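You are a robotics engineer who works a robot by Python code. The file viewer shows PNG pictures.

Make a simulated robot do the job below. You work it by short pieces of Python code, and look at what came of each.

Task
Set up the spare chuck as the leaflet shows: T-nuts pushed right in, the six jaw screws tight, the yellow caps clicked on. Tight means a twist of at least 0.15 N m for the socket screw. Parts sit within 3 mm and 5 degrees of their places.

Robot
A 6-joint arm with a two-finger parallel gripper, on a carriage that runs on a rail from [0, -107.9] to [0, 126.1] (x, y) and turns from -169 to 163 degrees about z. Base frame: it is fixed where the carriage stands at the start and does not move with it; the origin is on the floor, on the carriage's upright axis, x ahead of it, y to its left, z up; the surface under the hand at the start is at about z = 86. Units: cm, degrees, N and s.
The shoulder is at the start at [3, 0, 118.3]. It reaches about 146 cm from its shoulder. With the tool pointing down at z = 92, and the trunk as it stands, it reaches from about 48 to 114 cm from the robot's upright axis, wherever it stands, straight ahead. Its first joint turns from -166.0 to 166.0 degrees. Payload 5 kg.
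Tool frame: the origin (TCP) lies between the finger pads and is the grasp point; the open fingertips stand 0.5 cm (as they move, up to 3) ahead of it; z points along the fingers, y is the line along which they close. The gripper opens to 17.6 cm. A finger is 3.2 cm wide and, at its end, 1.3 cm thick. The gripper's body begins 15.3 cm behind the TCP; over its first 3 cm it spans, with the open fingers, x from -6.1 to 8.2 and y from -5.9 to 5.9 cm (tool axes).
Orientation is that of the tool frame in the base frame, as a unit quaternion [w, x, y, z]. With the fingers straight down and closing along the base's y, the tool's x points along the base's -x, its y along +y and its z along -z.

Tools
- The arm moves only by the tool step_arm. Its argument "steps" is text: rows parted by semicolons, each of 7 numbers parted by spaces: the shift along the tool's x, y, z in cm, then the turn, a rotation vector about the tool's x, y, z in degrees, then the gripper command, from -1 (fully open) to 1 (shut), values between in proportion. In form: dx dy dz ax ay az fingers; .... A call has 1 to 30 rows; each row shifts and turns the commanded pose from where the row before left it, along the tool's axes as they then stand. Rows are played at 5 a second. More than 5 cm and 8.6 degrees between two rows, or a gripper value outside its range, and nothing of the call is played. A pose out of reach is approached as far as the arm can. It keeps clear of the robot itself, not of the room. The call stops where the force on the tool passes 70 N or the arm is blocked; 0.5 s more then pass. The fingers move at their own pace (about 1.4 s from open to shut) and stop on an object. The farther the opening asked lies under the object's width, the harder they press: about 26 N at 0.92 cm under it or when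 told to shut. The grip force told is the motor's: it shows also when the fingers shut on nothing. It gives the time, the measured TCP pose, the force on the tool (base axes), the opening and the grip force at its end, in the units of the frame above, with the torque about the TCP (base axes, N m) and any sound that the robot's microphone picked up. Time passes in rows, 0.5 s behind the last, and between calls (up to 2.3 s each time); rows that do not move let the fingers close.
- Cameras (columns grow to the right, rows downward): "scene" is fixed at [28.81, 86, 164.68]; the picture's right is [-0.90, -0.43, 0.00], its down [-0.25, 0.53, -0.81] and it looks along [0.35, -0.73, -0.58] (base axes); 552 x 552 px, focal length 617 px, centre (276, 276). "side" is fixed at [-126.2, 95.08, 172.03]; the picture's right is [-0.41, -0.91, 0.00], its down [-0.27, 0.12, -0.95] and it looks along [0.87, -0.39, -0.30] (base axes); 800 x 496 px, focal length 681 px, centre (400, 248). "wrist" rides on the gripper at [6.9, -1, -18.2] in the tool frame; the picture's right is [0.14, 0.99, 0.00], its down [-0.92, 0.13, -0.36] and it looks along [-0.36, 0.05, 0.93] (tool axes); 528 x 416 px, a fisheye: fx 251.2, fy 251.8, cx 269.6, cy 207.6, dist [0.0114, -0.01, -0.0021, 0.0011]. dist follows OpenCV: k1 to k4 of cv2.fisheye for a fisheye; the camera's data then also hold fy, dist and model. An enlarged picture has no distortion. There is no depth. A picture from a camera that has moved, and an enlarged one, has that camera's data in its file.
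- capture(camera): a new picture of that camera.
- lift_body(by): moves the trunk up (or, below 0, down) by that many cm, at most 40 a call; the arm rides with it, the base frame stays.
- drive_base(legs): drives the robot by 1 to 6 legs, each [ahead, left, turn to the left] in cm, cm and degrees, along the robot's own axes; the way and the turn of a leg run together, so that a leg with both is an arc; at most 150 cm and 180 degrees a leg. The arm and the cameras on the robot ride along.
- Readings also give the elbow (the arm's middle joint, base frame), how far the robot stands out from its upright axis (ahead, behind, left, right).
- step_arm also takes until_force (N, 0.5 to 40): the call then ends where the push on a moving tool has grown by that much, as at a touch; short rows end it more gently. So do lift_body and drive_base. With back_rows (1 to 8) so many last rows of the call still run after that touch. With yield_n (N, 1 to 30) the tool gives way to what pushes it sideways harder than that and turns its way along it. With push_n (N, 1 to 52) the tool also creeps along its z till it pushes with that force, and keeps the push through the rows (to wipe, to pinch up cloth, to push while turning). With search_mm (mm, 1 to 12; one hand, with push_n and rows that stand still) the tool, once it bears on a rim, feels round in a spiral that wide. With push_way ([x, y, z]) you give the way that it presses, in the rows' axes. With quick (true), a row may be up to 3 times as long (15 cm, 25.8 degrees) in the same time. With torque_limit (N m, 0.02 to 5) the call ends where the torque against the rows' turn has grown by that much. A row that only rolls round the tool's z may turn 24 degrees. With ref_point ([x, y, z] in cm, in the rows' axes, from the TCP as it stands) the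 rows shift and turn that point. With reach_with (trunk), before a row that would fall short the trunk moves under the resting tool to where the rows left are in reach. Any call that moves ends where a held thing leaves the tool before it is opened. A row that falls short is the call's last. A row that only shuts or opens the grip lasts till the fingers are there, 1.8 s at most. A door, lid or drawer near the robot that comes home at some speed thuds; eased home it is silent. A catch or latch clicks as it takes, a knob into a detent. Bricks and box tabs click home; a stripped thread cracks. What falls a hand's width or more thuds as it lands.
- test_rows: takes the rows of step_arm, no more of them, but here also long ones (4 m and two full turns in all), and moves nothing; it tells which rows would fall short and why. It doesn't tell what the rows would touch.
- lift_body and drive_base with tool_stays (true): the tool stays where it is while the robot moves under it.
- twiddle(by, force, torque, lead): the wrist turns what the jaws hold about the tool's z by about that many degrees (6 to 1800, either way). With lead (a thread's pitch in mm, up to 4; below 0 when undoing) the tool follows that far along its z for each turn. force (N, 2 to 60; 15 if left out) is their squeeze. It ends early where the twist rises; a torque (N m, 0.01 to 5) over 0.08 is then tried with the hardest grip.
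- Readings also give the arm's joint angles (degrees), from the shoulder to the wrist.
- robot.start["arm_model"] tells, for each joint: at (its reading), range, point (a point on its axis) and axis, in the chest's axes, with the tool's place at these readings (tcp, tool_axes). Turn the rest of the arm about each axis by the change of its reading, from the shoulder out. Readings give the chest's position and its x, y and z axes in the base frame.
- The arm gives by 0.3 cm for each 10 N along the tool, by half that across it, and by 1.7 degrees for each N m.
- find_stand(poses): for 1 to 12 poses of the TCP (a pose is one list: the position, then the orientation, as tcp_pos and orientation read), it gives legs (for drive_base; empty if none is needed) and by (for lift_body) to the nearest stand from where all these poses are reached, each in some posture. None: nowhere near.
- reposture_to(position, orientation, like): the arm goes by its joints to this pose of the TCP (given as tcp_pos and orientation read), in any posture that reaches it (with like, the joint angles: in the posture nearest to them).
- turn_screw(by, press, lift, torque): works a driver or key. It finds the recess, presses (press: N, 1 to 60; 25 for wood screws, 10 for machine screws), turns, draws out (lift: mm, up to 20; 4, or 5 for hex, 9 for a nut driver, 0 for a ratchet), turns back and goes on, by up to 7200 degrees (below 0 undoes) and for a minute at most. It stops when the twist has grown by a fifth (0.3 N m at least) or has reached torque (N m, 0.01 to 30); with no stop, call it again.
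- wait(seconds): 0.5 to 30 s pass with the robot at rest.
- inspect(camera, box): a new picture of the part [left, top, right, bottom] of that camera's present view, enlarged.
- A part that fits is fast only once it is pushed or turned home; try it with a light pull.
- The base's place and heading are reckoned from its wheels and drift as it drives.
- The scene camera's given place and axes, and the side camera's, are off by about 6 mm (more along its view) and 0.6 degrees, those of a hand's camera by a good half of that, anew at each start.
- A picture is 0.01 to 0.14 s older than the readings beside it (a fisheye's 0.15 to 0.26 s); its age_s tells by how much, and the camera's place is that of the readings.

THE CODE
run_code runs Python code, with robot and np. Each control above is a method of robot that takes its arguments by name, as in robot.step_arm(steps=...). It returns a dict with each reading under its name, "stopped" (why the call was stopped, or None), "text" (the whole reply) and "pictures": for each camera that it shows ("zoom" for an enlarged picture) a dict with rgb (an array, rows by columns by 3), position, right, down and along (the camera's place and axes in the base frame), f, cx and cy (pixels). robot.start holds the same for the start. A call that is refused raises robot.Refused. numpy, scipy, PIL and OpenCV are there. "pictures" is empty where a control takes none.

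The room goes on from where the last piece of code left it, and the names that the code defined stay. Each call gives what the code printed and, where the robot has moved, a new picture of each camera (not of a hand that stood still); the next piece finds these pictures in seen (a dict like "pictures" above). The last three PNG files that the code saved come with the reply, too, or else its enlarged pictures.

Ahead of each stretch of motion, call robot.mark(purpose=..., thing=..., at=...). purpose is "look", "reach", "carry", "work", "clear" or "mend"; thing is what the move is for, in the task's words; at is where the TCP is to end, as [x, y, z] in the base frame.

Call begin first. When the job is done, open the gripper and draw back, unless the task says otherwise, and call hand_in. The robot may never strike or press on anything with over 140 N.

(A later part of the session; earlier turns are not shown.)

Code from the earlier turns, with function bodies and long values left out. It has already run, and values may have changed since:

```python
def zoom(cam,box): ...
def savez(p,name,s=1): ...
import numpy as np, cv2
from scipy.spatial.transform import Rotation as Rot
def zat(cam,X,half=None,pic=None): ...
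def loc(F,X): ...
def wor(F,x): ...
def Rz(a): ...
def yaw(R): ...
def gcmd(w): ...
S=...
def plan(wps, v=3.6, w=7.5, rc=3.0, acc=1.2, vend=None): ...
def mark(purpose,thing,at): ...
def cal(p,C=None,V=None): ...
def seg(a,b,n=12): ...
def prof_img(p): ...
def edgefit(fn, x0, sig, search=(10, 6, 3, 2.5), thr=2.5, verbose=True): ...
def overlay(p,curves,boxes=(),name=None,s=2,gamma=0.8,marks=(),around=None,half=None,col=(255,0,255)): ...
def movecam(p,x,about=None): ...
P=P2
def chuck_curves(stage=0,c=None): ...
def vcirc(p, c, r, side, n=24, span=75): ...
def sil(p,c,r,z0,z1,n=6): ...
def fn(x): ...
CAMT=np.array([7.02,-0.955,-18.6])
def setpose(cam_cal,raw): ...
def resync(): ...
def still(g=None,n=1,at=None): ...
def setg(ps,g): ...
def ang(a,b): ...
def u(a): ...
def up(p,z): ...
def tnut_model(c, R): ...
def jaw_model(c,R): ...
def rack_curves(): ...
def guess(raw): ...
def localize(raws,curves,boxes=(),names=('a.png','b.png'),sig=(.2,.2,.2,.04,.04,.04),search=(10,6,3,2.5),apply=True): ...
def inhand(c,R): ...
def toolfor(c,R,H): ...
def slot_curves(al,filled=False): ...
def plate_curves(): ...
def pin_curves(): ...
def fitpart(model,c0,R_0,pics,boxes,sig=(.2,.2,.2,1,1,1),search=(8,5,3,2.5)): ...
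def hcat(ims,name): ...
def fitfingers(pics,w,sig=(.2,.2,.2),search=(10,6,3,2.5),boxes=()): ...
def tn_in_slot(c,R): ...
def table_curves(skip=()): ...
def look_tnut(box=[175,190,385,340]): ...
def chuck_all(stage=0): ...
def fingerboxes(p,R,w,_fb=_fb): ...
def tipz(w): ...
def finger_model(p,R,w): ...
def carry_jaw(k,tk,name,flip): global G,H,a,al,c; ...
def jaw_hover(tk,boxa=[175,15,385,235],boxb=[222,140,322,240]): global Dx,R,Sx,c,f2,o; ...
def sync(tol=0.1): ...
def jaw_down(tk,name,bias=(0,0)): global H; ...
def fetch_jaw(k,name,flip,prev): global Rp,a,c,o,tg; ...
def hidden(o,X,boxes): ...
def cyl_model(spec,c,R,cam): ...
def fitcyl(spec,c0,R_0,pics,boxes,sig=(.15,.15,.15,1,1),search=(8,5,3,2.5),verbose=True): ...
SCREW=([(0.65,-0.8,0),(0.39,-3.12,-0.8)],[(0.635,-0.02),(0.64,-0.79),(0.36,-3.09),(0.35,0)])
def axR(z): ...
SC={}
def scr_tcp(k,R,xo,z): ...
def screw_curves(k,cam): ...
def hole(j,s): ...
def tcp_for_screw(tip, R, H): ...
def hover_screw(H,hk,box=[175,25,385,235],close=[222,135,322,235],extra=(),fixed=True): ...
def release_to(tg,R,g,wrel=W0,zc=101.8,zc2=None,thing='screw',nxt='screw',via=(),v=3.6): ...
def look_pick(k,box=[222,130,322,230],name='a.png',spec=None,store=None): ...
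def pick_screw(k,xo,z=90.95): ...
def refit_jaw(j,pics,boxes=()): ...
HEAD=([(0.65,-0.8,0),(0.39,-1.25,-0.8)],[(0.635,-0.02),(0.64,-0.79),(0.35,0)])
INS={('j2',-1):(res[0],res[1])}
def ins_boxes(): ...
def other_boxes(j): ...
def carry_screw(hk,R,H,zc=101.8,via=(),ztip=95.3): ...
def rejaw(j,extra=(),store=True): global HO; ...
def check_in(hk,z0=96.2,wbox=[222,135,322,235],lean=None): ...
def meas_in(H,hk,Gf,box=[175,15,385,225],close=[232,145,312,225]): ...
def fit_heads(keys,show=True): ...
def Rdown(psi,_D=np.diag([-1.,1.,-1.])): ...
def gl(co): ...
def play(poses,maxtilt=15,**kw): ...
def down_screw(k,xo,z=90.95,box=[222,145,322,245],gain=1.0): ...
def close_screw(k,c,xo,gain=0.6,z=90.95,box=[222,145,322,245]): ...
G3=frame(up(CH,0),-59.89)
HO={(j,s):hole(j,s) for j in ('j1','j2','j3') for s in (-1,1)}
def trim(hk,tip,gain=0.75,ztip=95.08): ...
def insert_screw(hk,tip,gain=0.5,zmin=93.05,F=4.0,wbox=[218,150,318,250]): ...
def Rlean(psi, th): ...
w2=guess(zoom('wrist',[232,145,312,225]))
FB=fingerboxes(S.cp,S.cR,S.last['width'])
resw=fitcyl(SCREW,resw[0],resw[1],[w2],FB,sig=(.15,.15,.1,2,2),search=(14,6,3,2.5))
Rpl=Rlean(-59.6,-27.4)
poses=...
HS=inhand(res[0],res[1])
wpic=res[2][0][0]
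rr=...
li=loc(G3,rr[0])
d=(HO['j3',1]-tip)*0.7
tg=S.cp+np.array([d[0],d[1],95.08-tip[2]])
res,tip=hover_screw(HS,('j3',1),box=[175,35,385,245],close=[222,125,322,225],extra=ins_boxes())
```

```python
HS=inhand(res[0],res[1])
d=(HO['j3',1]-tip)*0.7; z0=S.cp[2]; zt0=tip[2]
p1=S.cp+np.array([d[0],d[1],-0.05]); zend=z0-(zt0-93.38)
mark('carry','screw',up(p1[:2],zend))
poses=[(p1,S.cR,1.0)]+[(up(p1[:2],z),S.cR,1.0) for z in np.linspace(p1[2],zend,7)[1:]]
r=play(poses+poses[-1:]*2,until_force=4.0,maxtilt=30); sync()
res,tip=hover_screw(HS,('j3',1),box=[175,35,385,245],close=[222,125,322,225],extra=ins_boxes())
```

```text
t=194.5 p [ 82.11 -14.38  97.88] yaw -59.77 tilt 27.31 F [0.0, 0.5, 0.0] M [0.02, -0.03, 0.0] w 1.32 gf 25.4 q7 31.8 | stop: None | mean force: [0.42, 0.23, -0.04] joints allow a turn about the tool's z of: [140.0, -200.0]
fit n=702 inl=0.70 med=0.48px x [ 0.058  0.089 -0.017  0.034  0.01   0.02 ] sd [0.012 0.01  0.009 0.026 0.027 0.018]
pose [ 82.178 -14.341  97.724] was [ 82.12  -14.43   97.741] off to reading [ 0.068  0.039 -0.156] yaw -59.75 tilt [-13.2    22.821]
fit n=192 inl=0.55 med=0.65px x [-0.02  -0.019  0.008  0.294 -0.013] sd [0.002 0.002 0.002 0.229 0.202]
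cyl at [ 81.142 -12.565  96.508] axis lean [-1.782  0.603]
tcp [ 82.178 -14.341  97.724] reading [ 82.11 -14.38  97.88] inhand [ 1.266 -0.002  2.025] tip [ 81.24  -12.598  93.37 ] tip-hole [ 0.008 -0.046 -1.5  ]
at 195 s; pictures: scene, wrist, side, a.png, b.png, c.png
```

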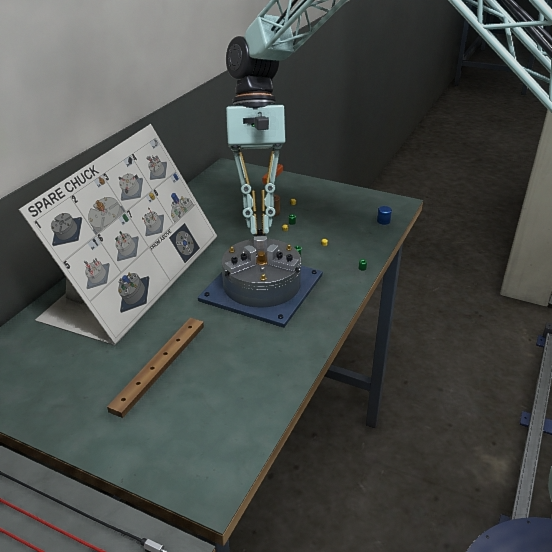

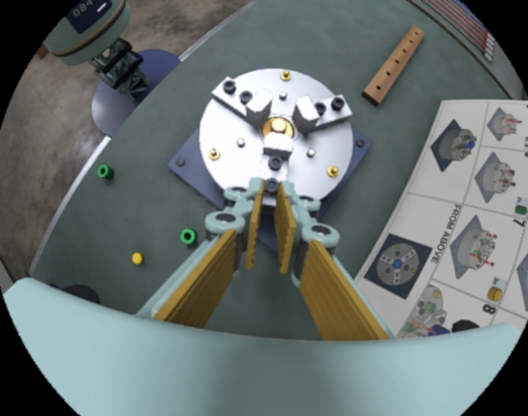

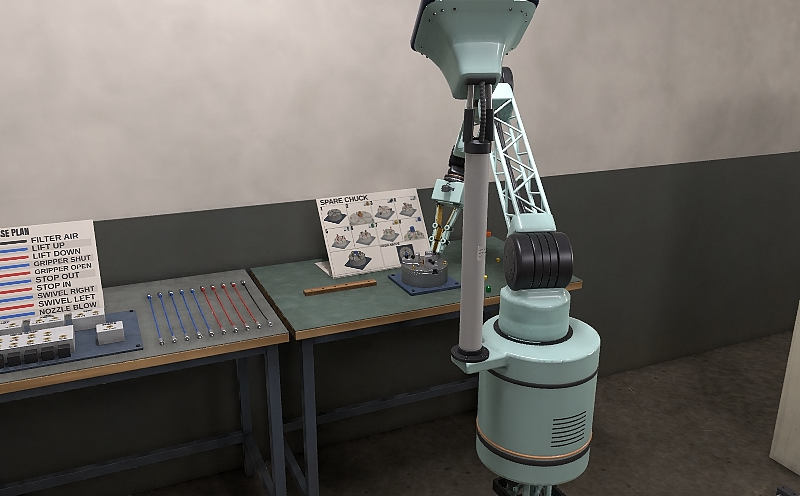

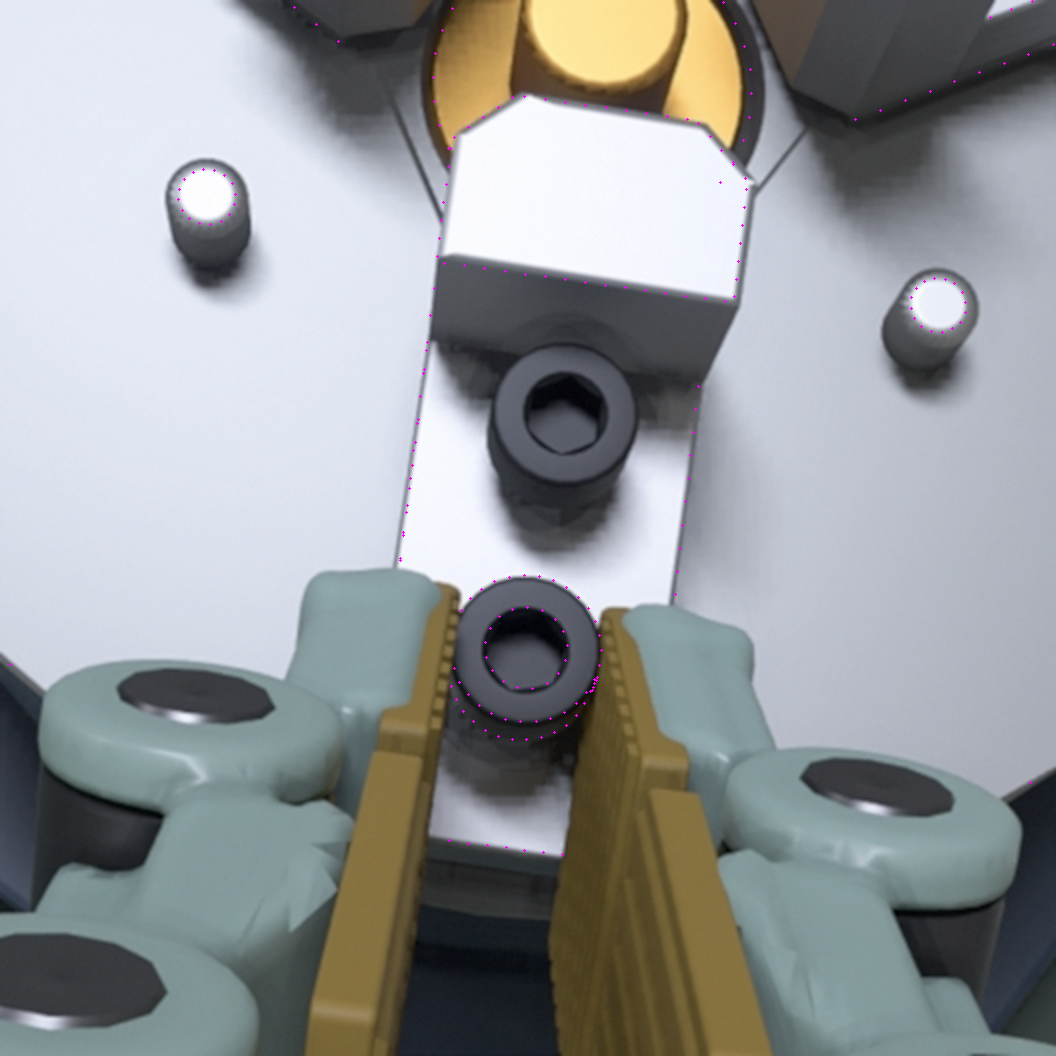

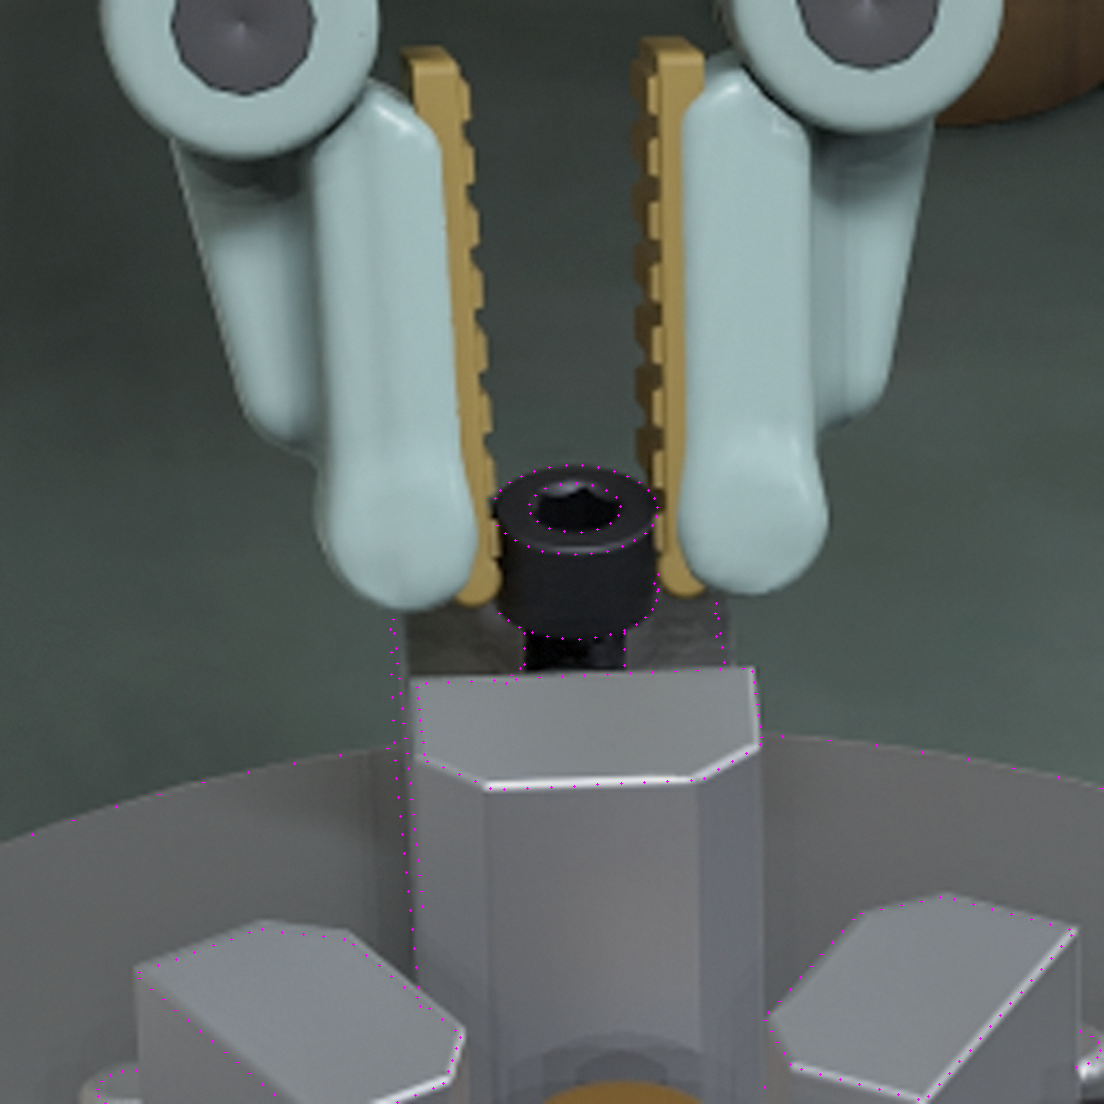

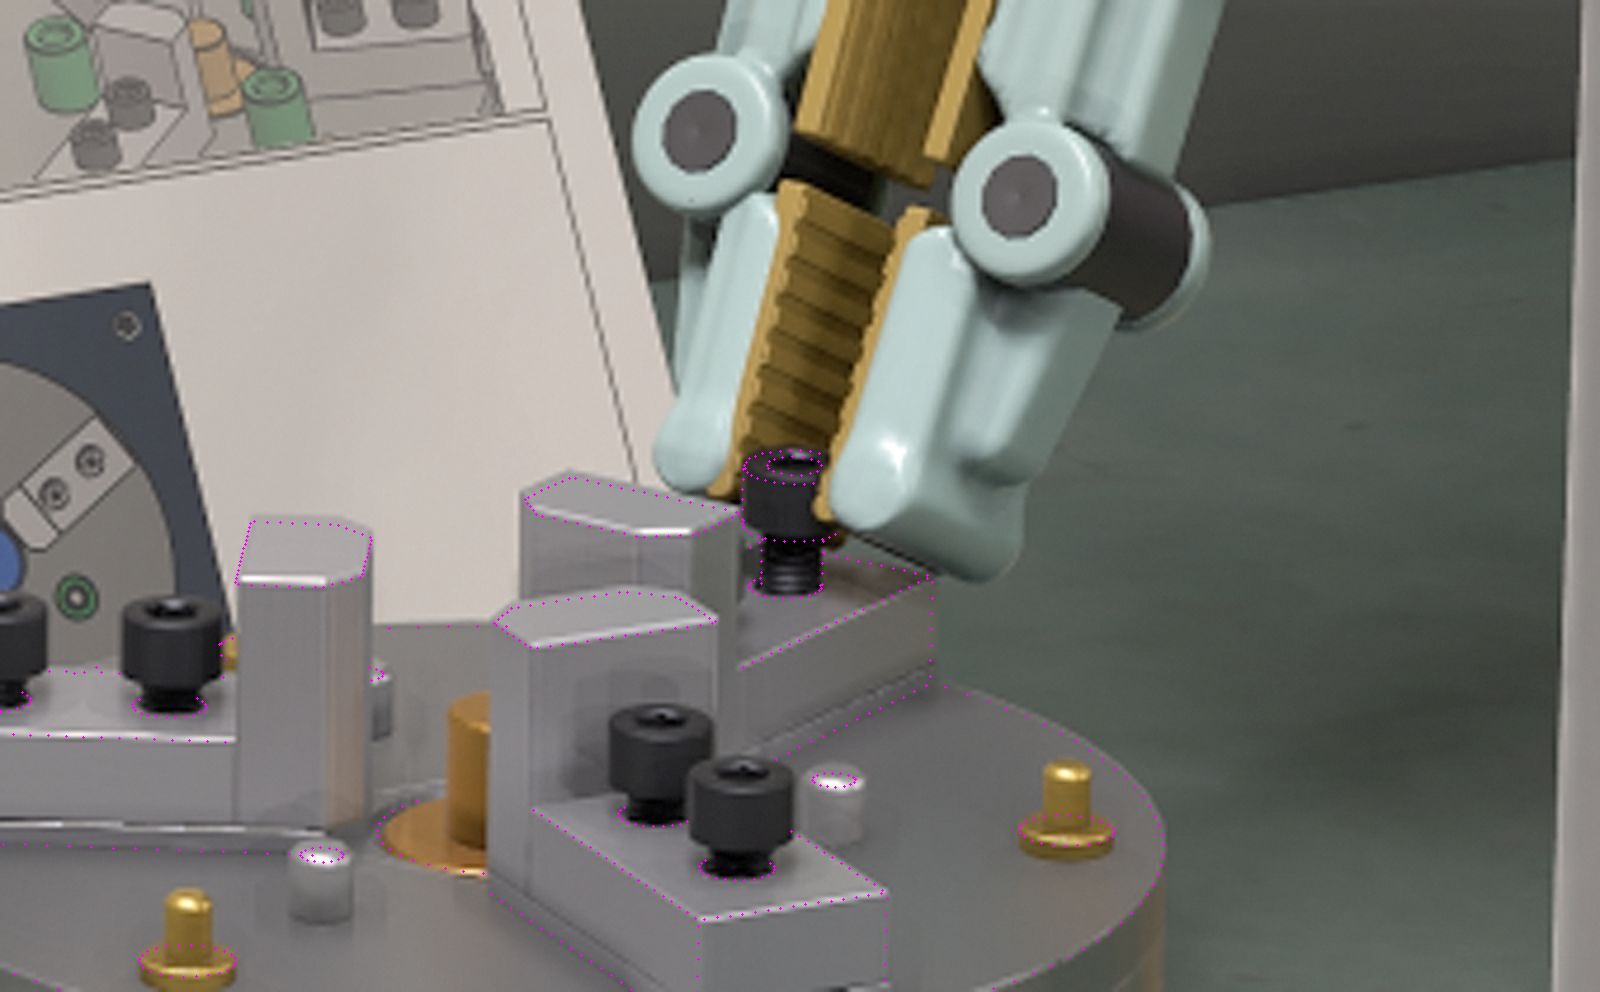

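```python
mark('clear','screw',S.cp+np.array([0.8,-1.5,5]))
play(still(g=gcmd(2.1),n=2),maxtilt=30); sync()
savez(zat('scene',up(HO['j3',1][:2],96),half=20),'b.png',1.5); savez(zat('side',up(HO['j3',1][:2],96),half=28),'c.png',1.2); savez(zoom('wrist',[222,125,322,225]),'a.png',1.5)
```

```text
t=195.5 p [ 82.11 -14.38  97.91] yaw -59.77 tilt 27.31 F [0.4, -0.2, 0.1] M [0.0, -0.01, 0.01] w 2.08 gf 0.1 q7 31.8 | stop: None | mean force: [0.08, -0.09, 0.72] joints allow a turn about the tool's z of: [140.0, -200.0]
at 196 s; pictures: scene, wrist, side, b.png, c.png, a.png
```

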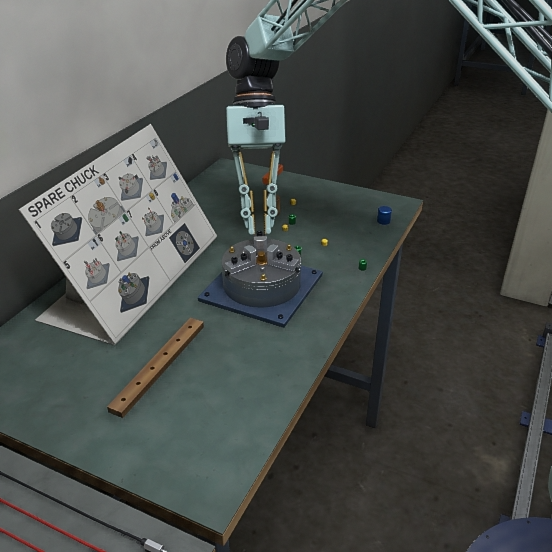

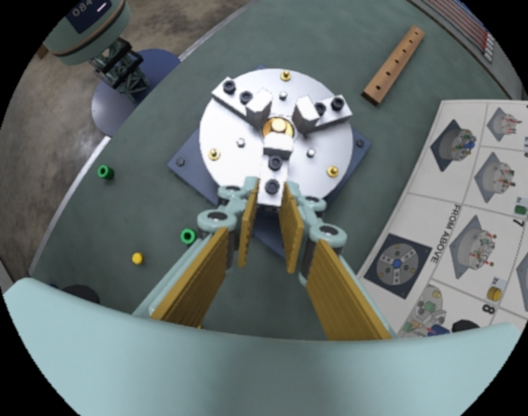

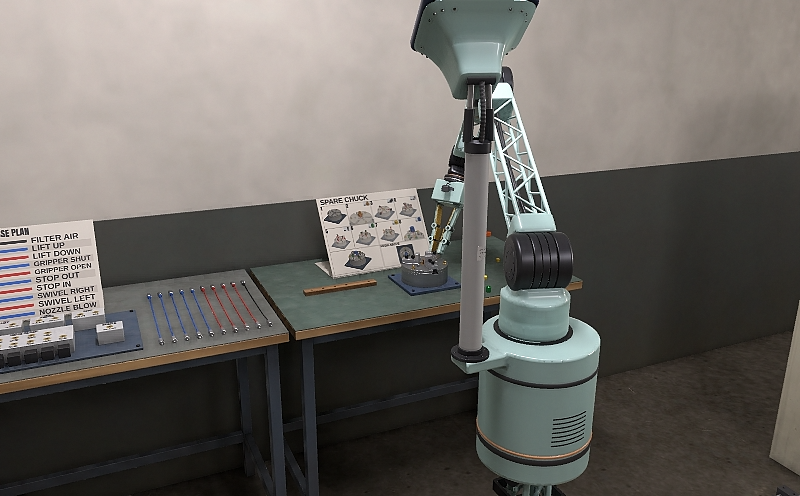

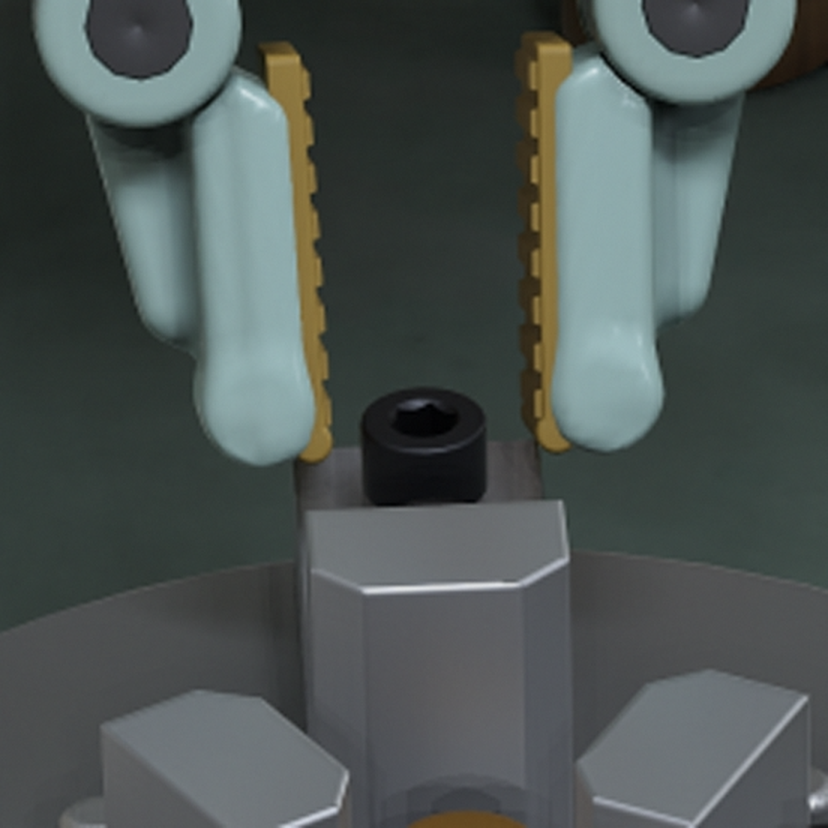

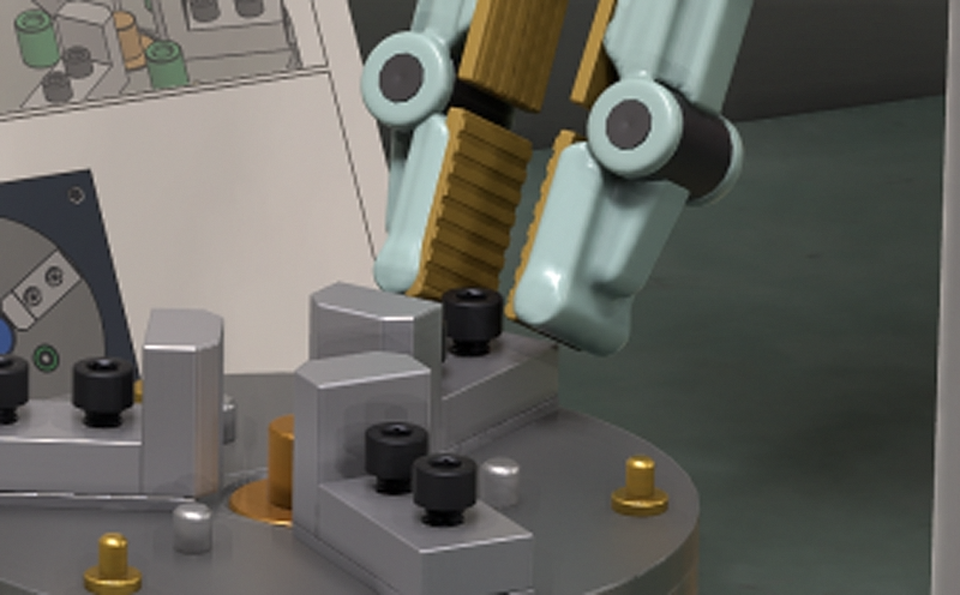

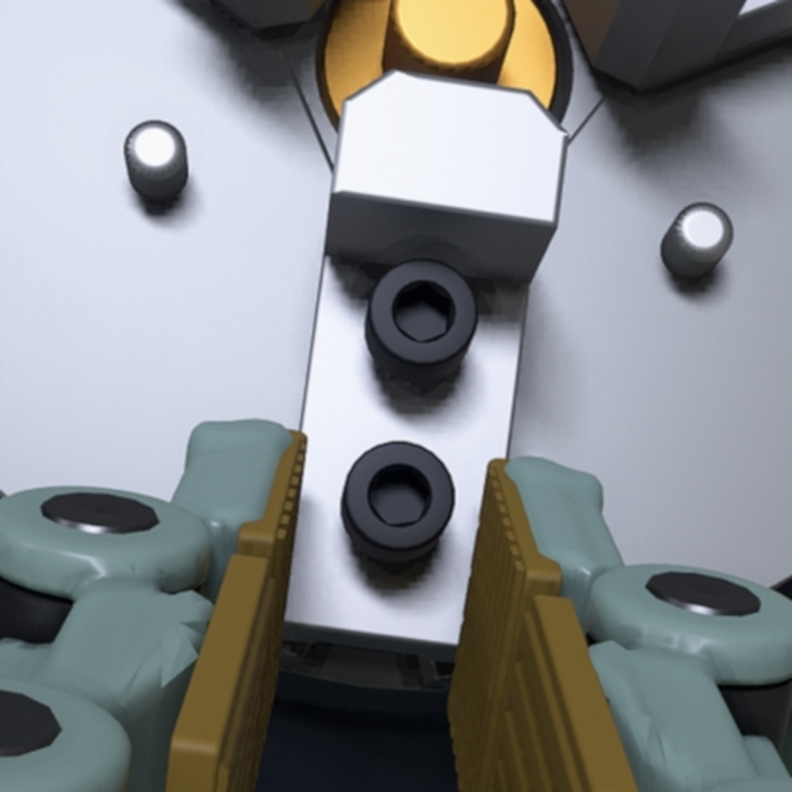

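```python
INS[('j3',1)]=(up(HO['j3',1][:2],96.1),np.eye(3))
Rk=Rdown(-90); tg=np.array([89.7,-36.85,103.0]); mark('reach','hex key',tg)
poses=plan([(S.cp+np.array([0.7,-1.3,4.5]),None,None),(np.array([88.8,-33.0,104.2]),Rdown(-87),gcmd(3.2)),(tg,Rk,gcmd(3.2))],rc=3)
for q in poses: print(q[0].round(1),np.degrees(np.arccos(-q[1][2,2])).round(1),round(yaw(q[1])))
r=play(poses+still(n=3,at=poses[-1]),maxtilt=30); print(S.cp,S.p); sync()
ks=cal(zat('scene',np.array([89.8,-36.9,94.5]),half=36)); savez(ks,'b.png',2)
kd=cal(zat('side',np.array([89.8,-36.9,95]),half=40)); savez(kd,'c.png',1.5)
kw=guess(zoom('wrist',[205,115,335,245])); savez(kw,'a.png',2)
```

```text
[ 82.2 -14.6  98.4] 27.4 -60
[ 82.5 -15.2 100.2] 27.4 -60
[ 83.1 -16.7 102. ] 26.2 -61
[ 84.1 -19.5 102.7] 21.5 -66
[ 85.2 -22.6 103. ] 16.7 -70
[ 86.2 -25.6 103.4] 11.8 -75
[ 87.3 -28.7 103.7] 7.0 -80
[ 88.3 -31.7 104. ] 2.1 -85
[ 89.1 -34.4 103.7] 0.0 -88
[ 89.5 -36.1 103.2] 0.0 -89
[ 89.7 -36.9 103. ] 0.0 -90
t=198.4 p [ 89.61 -36.75 102.99] yaw -90.00 tilt 0.11 F [-0.1, -0.9, 0.0] M [-0.02, 0.03, 0.02] w 3.21 gf 0.1 q7 67.1 | stop: None | mean force: [0.04, -0.13, 0.04] joints allow a turn about the tool's z of: [100.0, -240.0]
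[ 89.7  -36.85 103.  ] [ 89.61 -36.75 102.99]
at 198 s; pictures: scene, wrist, side, b.png, c.png, a.png
```

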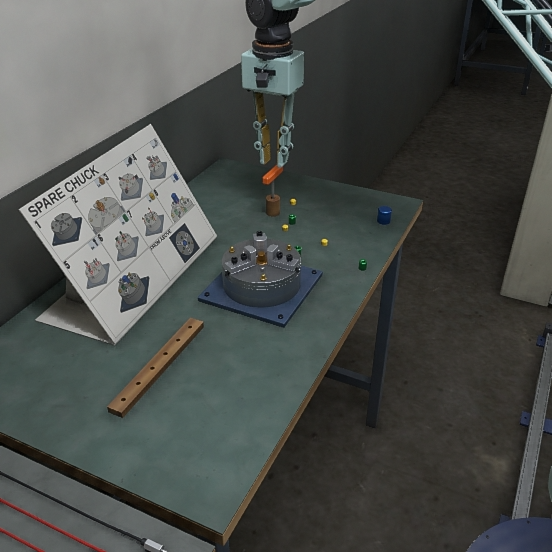

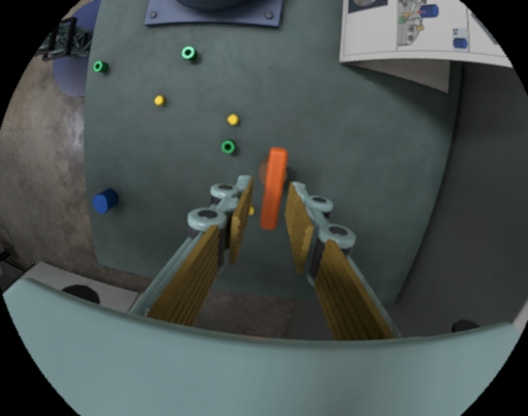

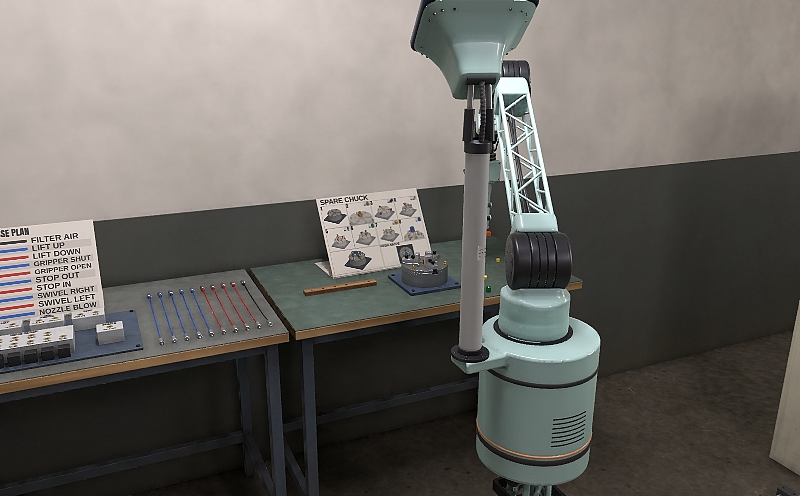

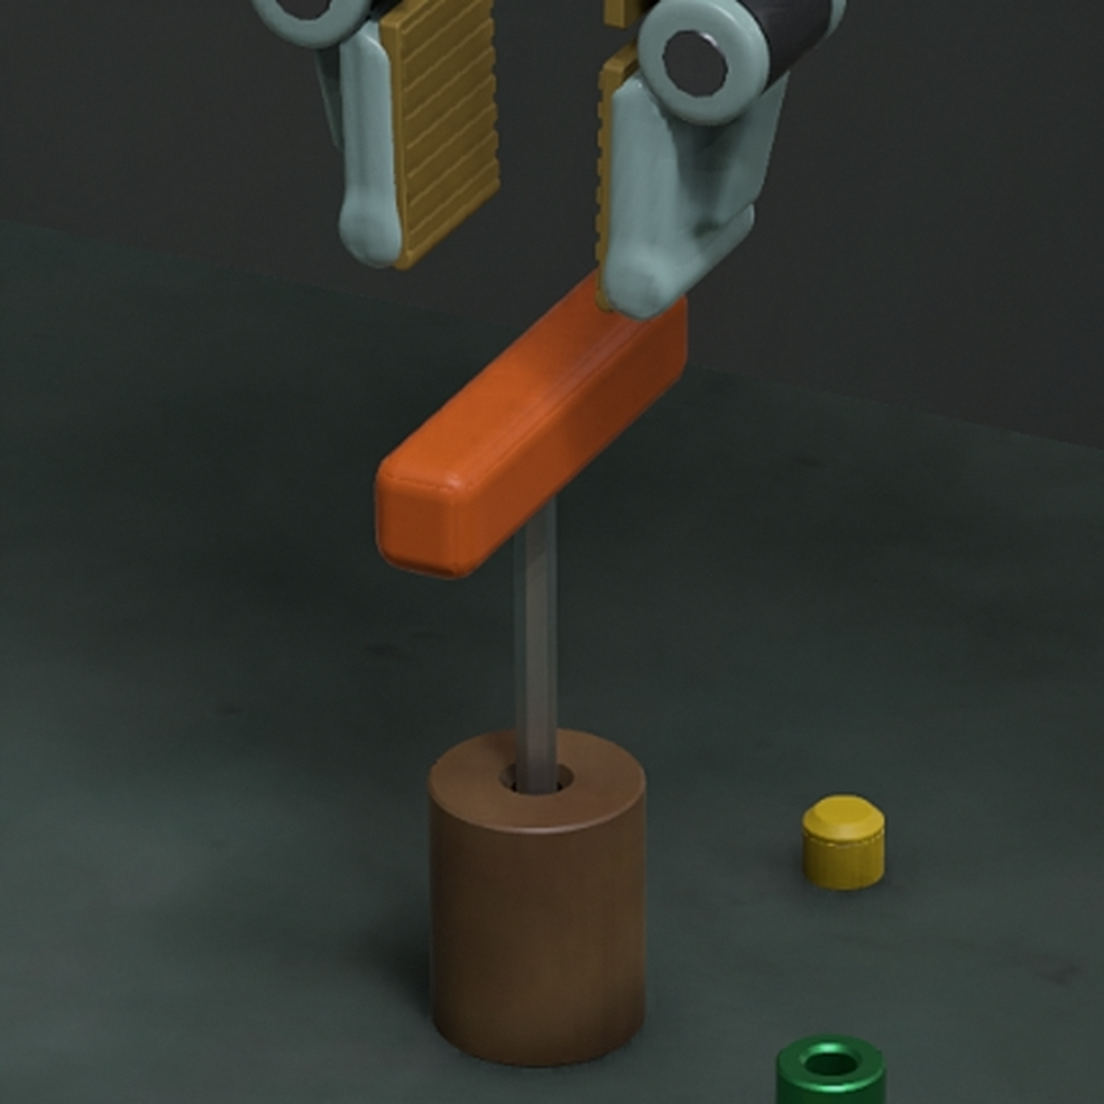

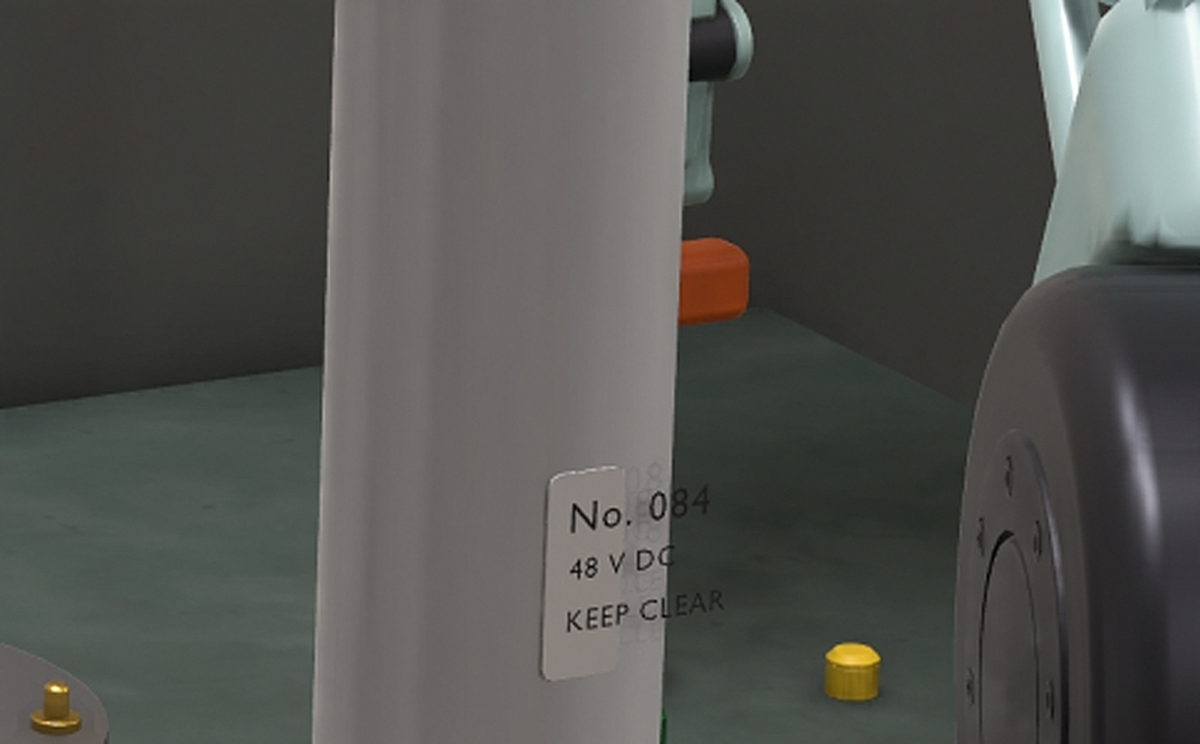

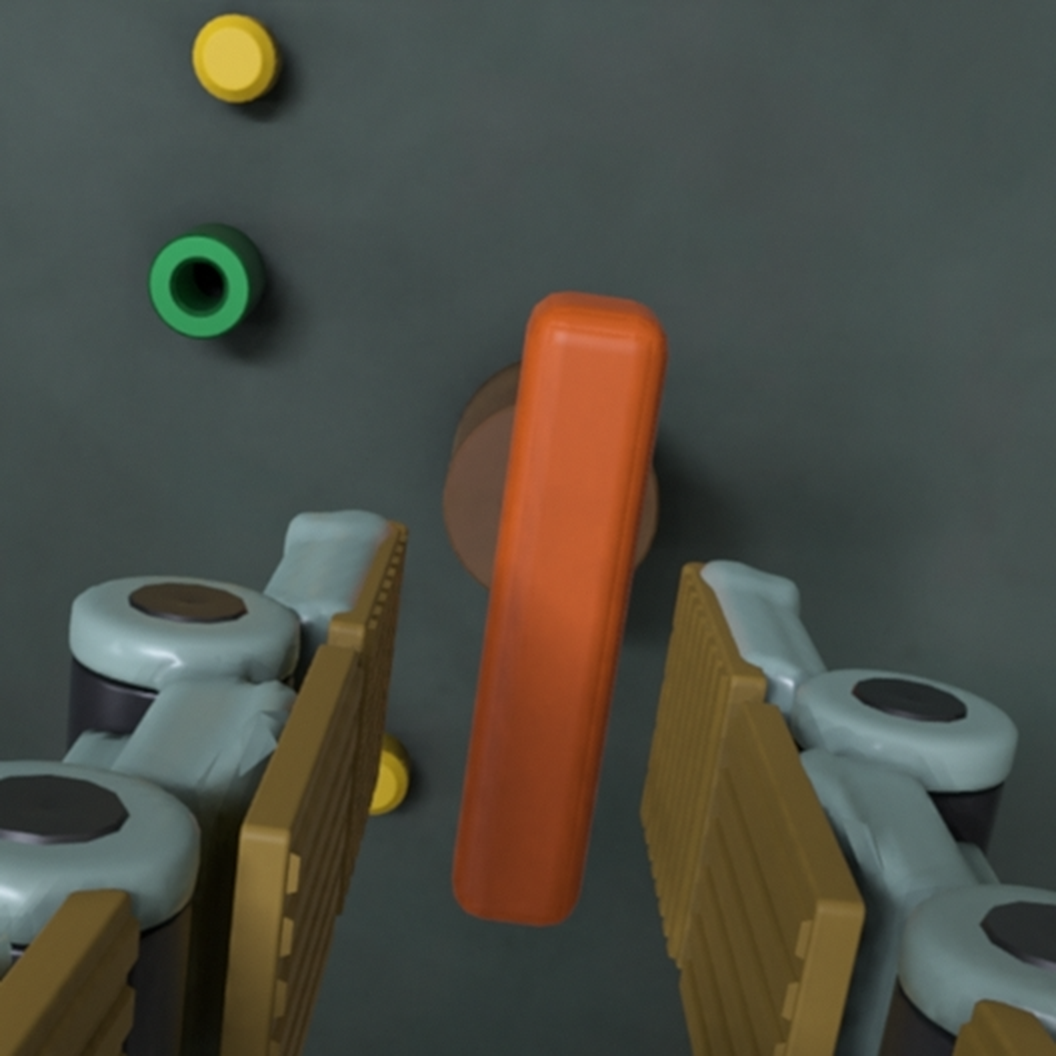

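```python
def rbox_sil(half,rho,Cl):
    """silhouette pieces of a rounded box seen from Cl (local): list of (S [n,3] in -1..1, N [n,3])"""
    h=np.array(half)-rho; out=[]
    for ax in range(3):
        i,j=[k for k in range(3) if k!=ax]
        for si in (-1,1):
            for sj in (-1,1):
                d=np.array([Cl[i]-si*h[i],Cl[j]-sj*h[j]]); D=np.linalg.norm(d); a0=np.arctan2(d[1],d[0]); da=np.arccos(rho/D)
                for s in (-1,1):
                    n2=np.array([np.cos(a0+s*da),np.sin(a0+s*da)])
                    if n2[0]*si>=0 and n2[1]*sj>=0:
                        m=max(4,int(2*h[ax]/0.15)); Sg=np.zeros((m,3)); N=np.zeros((m,3))
                        Sg[:,ax]=np.linspace(-1,1,m); Sg[:,i]=si; Sg[:,j]=sj; N[:,i]=n2[0]; N[:,j]=n2[1]; out.append((Sg,N))
    import itertools
    for sg in itertools.product((-1,1),repeat=3):
        sg=np.array(sg,float); v=Cl-sg*h; D=np.linalg.norm(v); v/=D; e1=np.cross(v,[0.3,0.5,0.8]); e1/=np.linalg.norm(e1); e2=np.cross(v,e1)
        t=np.radians(np.arange(0,720,12)); N=(rho/D)*v+np.sqrt(1-(rho/D)**2)*(np.outer(np.cos(t),e1)+np.outer(np.sin(t),e2))
        ok=np.all(N*sg>=0,axis=1); st=[k for k in range(1,31) if ok[k] and not ok[k-1]]
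        for k in st:
            e=k
            while e<60 and ok[e]: e+=1
            if e-k>=3: out.append((np.tile(sg,(e-k,1)),N[k:e]))
    return out
def key_curves(c,R,half,rho,cam,sil=None,L=(2.0,6.0),tip=False):
    """origin: centre of handle; x along handle; z up (away from tip)"""
    sil=sil if sil is not None else rbox_sil(half,rho,R.T@(cam-c))
    cur=[c+(Sg*(np.array(half)-rho)+rho*N)@R.T for Sg,N in sil]
    spec=([(0.33,-L[1],-L[0])],[(0.31,-L[1])] if tip else [])
    Ls,Bs=cyl_model(spec,c,R,cam)
    return cur+Ls,[(c,R,list(np.array(half)-0.12))]+Bs
SLV=([(0.9,-1.93,0)],[(0.87,0),(0.56,0)]); YCAP=([(0.71,-1.08,-0.25)],[(0.5,0),(0.7,-1.07)]); HOLD=([(1.785,-4.5,0)],[(1.77,0),(1.78,-4.5),(0.6,0)])
print({k:np.round(v,2) for k,v in P.items() if not k.startswith(('rack','s_'))})
HC=np.array([90.02,-36.89,90.55])
def small_curves(cam,skip=()):
    cur=[];bx=[]
    for k,spec in [('g1',SLV),('g2',SLV),('g3',SLV),('ycap1',YCAP),('ycap2',YCAP),('ycap3',YCAP)]:
        if k in skip: continue
        L,B=cyl_model(spec,np.array(P[k]),np.eye(3),cam); cur+=L; bx+=B
    L,B=cyl_model(HOLD,HC,np.eye(3),cam); return cur+L,bx+B
w1=zoom('wrist',[150,30,330,210]); w2=zoom('wrist',[205,115,335,245])
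Kc=np.array([89.9,-36.9,97.05]); KR=Rz(90); Kh=np.array([4.0,0.8,0.85])
cur,bx=small_curves(S.cp+S.cR@CAMT)
out=localize([w1,w2],cur,bx+[(Kc,KR,[4.2,1.0,1.0])],names=('a.png',None))
L,B=key_curves(Kc,KR,Kh,0.3,out[1]['position']); overlay(out[1],L,B,name='b.png',s=1.5)
L,B=key_curves(Kc,KR,Kh,0.3,ks['position']); c2,b2=small_curves(ks['position']); overlay(ks,L+c2,B+b2,name='c.png',s=1.5)
```

```text
{'plug top': array([ 83.29, -26.05,  89.17]), 'ycap1': array([ 72.52, -28.79,  87.12]), 'ycap2': array([ 83.67, -30.76,  87.12]), 'ycap3': array([ 87.44, -43.52,  87.12]), 'g1': array([ 61.03, -23.17,  87.97]), 'g2': array([ 76.39, -21.86,  87.97]), 'g3': array([ 83.56, -34.49,  87.97]), 'blue': array([ 63.14, -45.08,  89.49]), 'holder': array([ 89.99, -36.87,  90.57]), 'bore': array([77.97, -6.96, 93.35]), 'pinA': array([75.94, -3.45, 94.19]), 'pinB': array([ 75.98, -10.53,  94.19]), 'pinC': array([82.1 , -6.98, 94.19]), 'nipA': array([74.49, -0.91, 94.43]), 'nipB': array([ 74.51, -13.05,  94.42]), 'nipC': array([84.98, -6.96, 94.43]), 'bolt1': array([69.5 ,  1.52, 87.51]), 'bolt2': array([ 69.52, -15.47,  87.51]), 'bolt3': array([86.47,  1.53, 87.5 ]), 't1h1': array([78.54,  9.27, 87.82]), 't1h2': array([76.98, 10.82, 87.82]), 't2h1': array([62.82, 24.33, 87.82]), 't2h2': array([60.98, 25.54, 87.83]), 't3h1': array([68.  , 31.76, 87.82]), 't3h2': array([66.48, 33.36, 87.82]), 'j1h_out': array([69.63, 17.1 , 87.5 ]), 'j1h_in': array([70.57, 15.12, 87.5 ]), 'j2h_out': array([69.89, 25.82, 87.5 ]), 'j2h_in': array([68.82, 23.9 , 87.5 ]), 'j3h_out': array([77.94, 20.49, 87.5 ]), 'j3h_in': array([78.12, 22.68, 87.5 ])}
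fit n=650 inl=0.67 med=0.46px x [ 0.006  0.227  0.064  0.058 -0.025 -0.001] sd [0.021 0.023 0.013 0.037 0.035 0.016]
pose [ 89.626 -36.623 103.004] was [ 89.62 -36.85 102.94] off to reading [0.016 0.127 0.014] yaw -90.00 tilt [-0.172  0.037]
at 198 s; pictures: a.png, b.png, c.png
```

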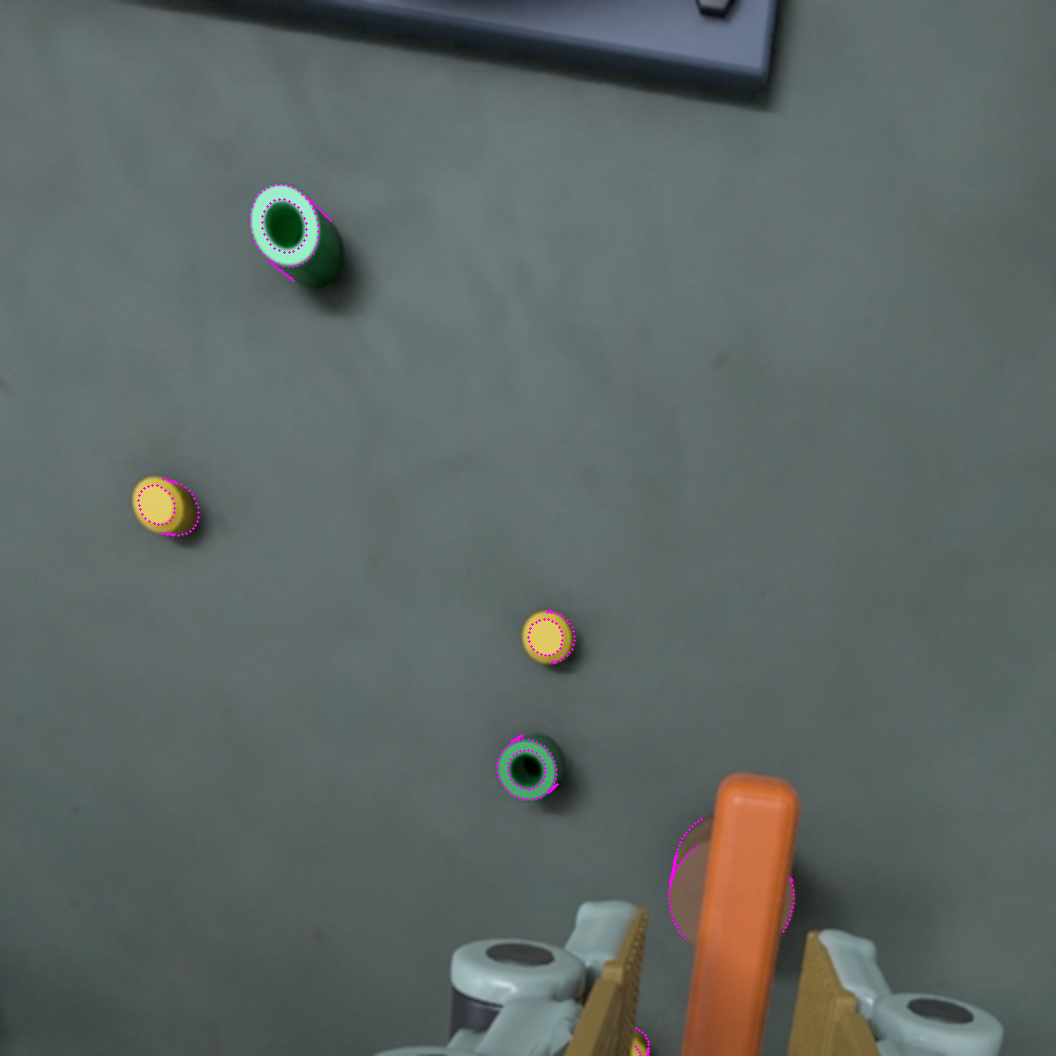

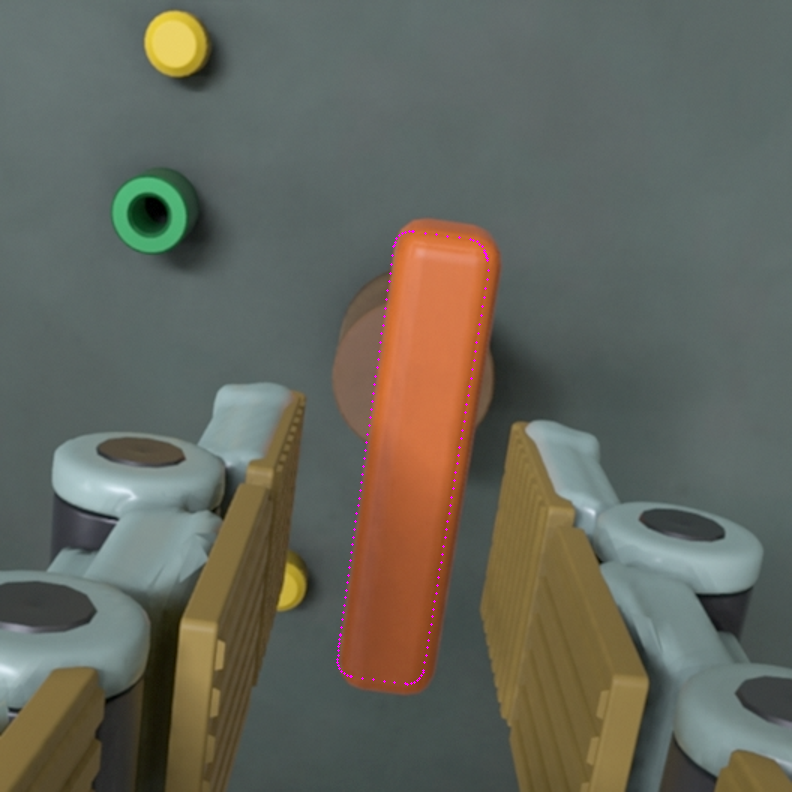

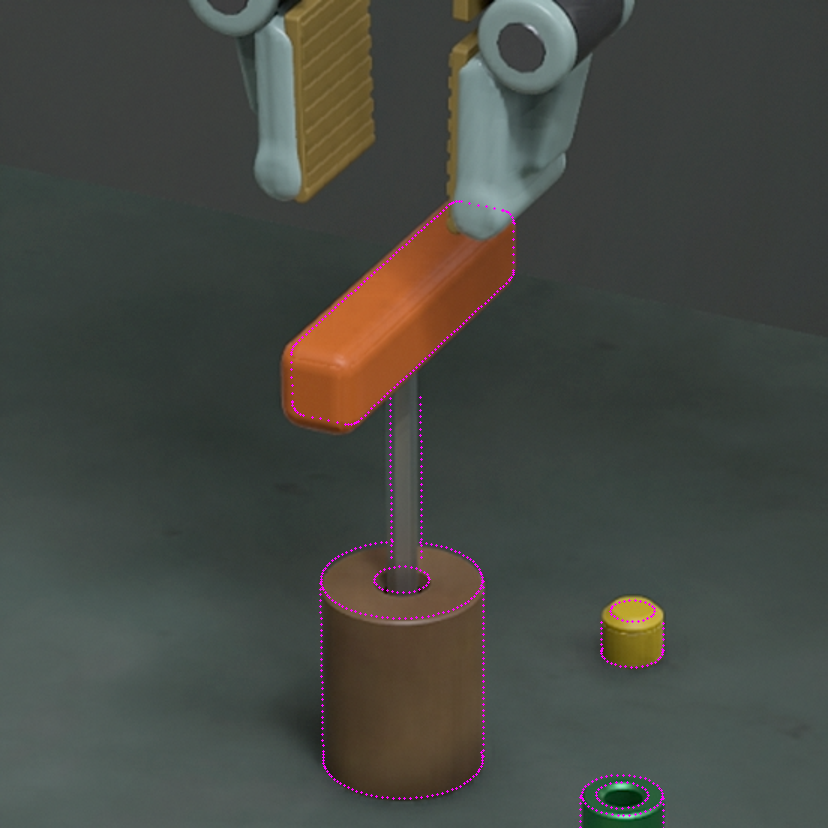

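```python
def fitkey(c0,R0_,half,rho,pics,boxes,sig,L=(2.0,6.0),tip=False,search=(14,8,4,2.5),fitL=0.0001):
    for p_ in pics: prof_img(p_)
    sils=[rbox_sil(half,rho,R0_.T@(p_['position']-c0)) for p_ in pics]
    def unpack(x): return c0+x[:3],Rot.from_rotvec(np.radians(x[3:6])).as_matrix()@R0_,np.array(half)+x[6:9],rho+x[9],(L[0],L[1]+x[10])
    def fn_(x):
        c,R,h,rh,L_=unpack(x); o=[]
        for p_,s in zip(pics,sils):
            Lc,B=key_curves(c,R,h,rh,p_['position'],s,L_,tip); o.append((p_,Lc,B+list(boxes)))
        return o
    x=edgefit(fn_,np.zeros(11),tuple(sig)+(fitL,),search=search); return unpack(x),fn_(x)
FB=fingerboxes(S.cp,S.cR,S.last['width'])
(Kc,KR,Kh,Krho,_),o=fitkey(np.array([89.98,-36.87,97.03]),KR,[4.2,0.85,0.85],0.35,[out[1],ks],FB+bx,sig=(.2,.2,.2,1,1,1,.2,.1,.1,.1))
(Kc,KR,Kh,Krho,_),o=fitkey(Kc,KR,Kh,Krho,[out[1],ks],FB+bx,sig=(.2,.2,.2,1,1,1,.2,.1,.1,.1),search=(5,3,2.5))
print(Kc,KR.round(4),Kh,Krho,yaw(KR@np.diag([-1,1,-1])))
overlay(*o[0],name='a.png',s=1.5); overlay(*o[1],name='b.png',s=2)
print(inhand(Kc,KR))
x,o=fitfingers([ks],S.last['width']); print(x)
```

```text
fit n=234 inl=0.95 med=0.19px x [ 0.04  -0.066 -0.145  0.085  0.029  0.043  0.08   0.045  0.086  0.165  0.   ] sd [0.003 0.011 0.028 0.108 0.093 0.038 0.013 0.003 0.029 0.02  0.   ]
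fit n=178 inl=0.95 med=0.20px x [-0.001 -0.005  0.053  0.414  0.157 -0.002  0.022 -0.001 -0.003  0.026  0.   ] sd [0.003 0.012 0.046 0.616 0.291 0.046 0.016 0.004 0.033 0.022 0.   ]
[ 90.019 -36.94   96.937] [[-0.001 -1.     0.003]
 [ 1.    -0.001 -0.009]
 [ 0.009  0.003  1.   ]] [4.302 0.894 0.933] 0.5410779385207218 90.0416077972924
(array([-0.322,  0.411,  6.065]), array([[ 1.   , -0.001, -0.008],
       [-0.001, -1.   ,  0.   ],
       [-0.008, -0.   , -1.   ]]))
fit n=31 inl=0.71 med=0.27px x [-0.034  0.077  0.026] sd [0.071 0.145 0.072]
[-0.034  0.077  0.026]
at 198 s; pictures: a.png, b.png
```

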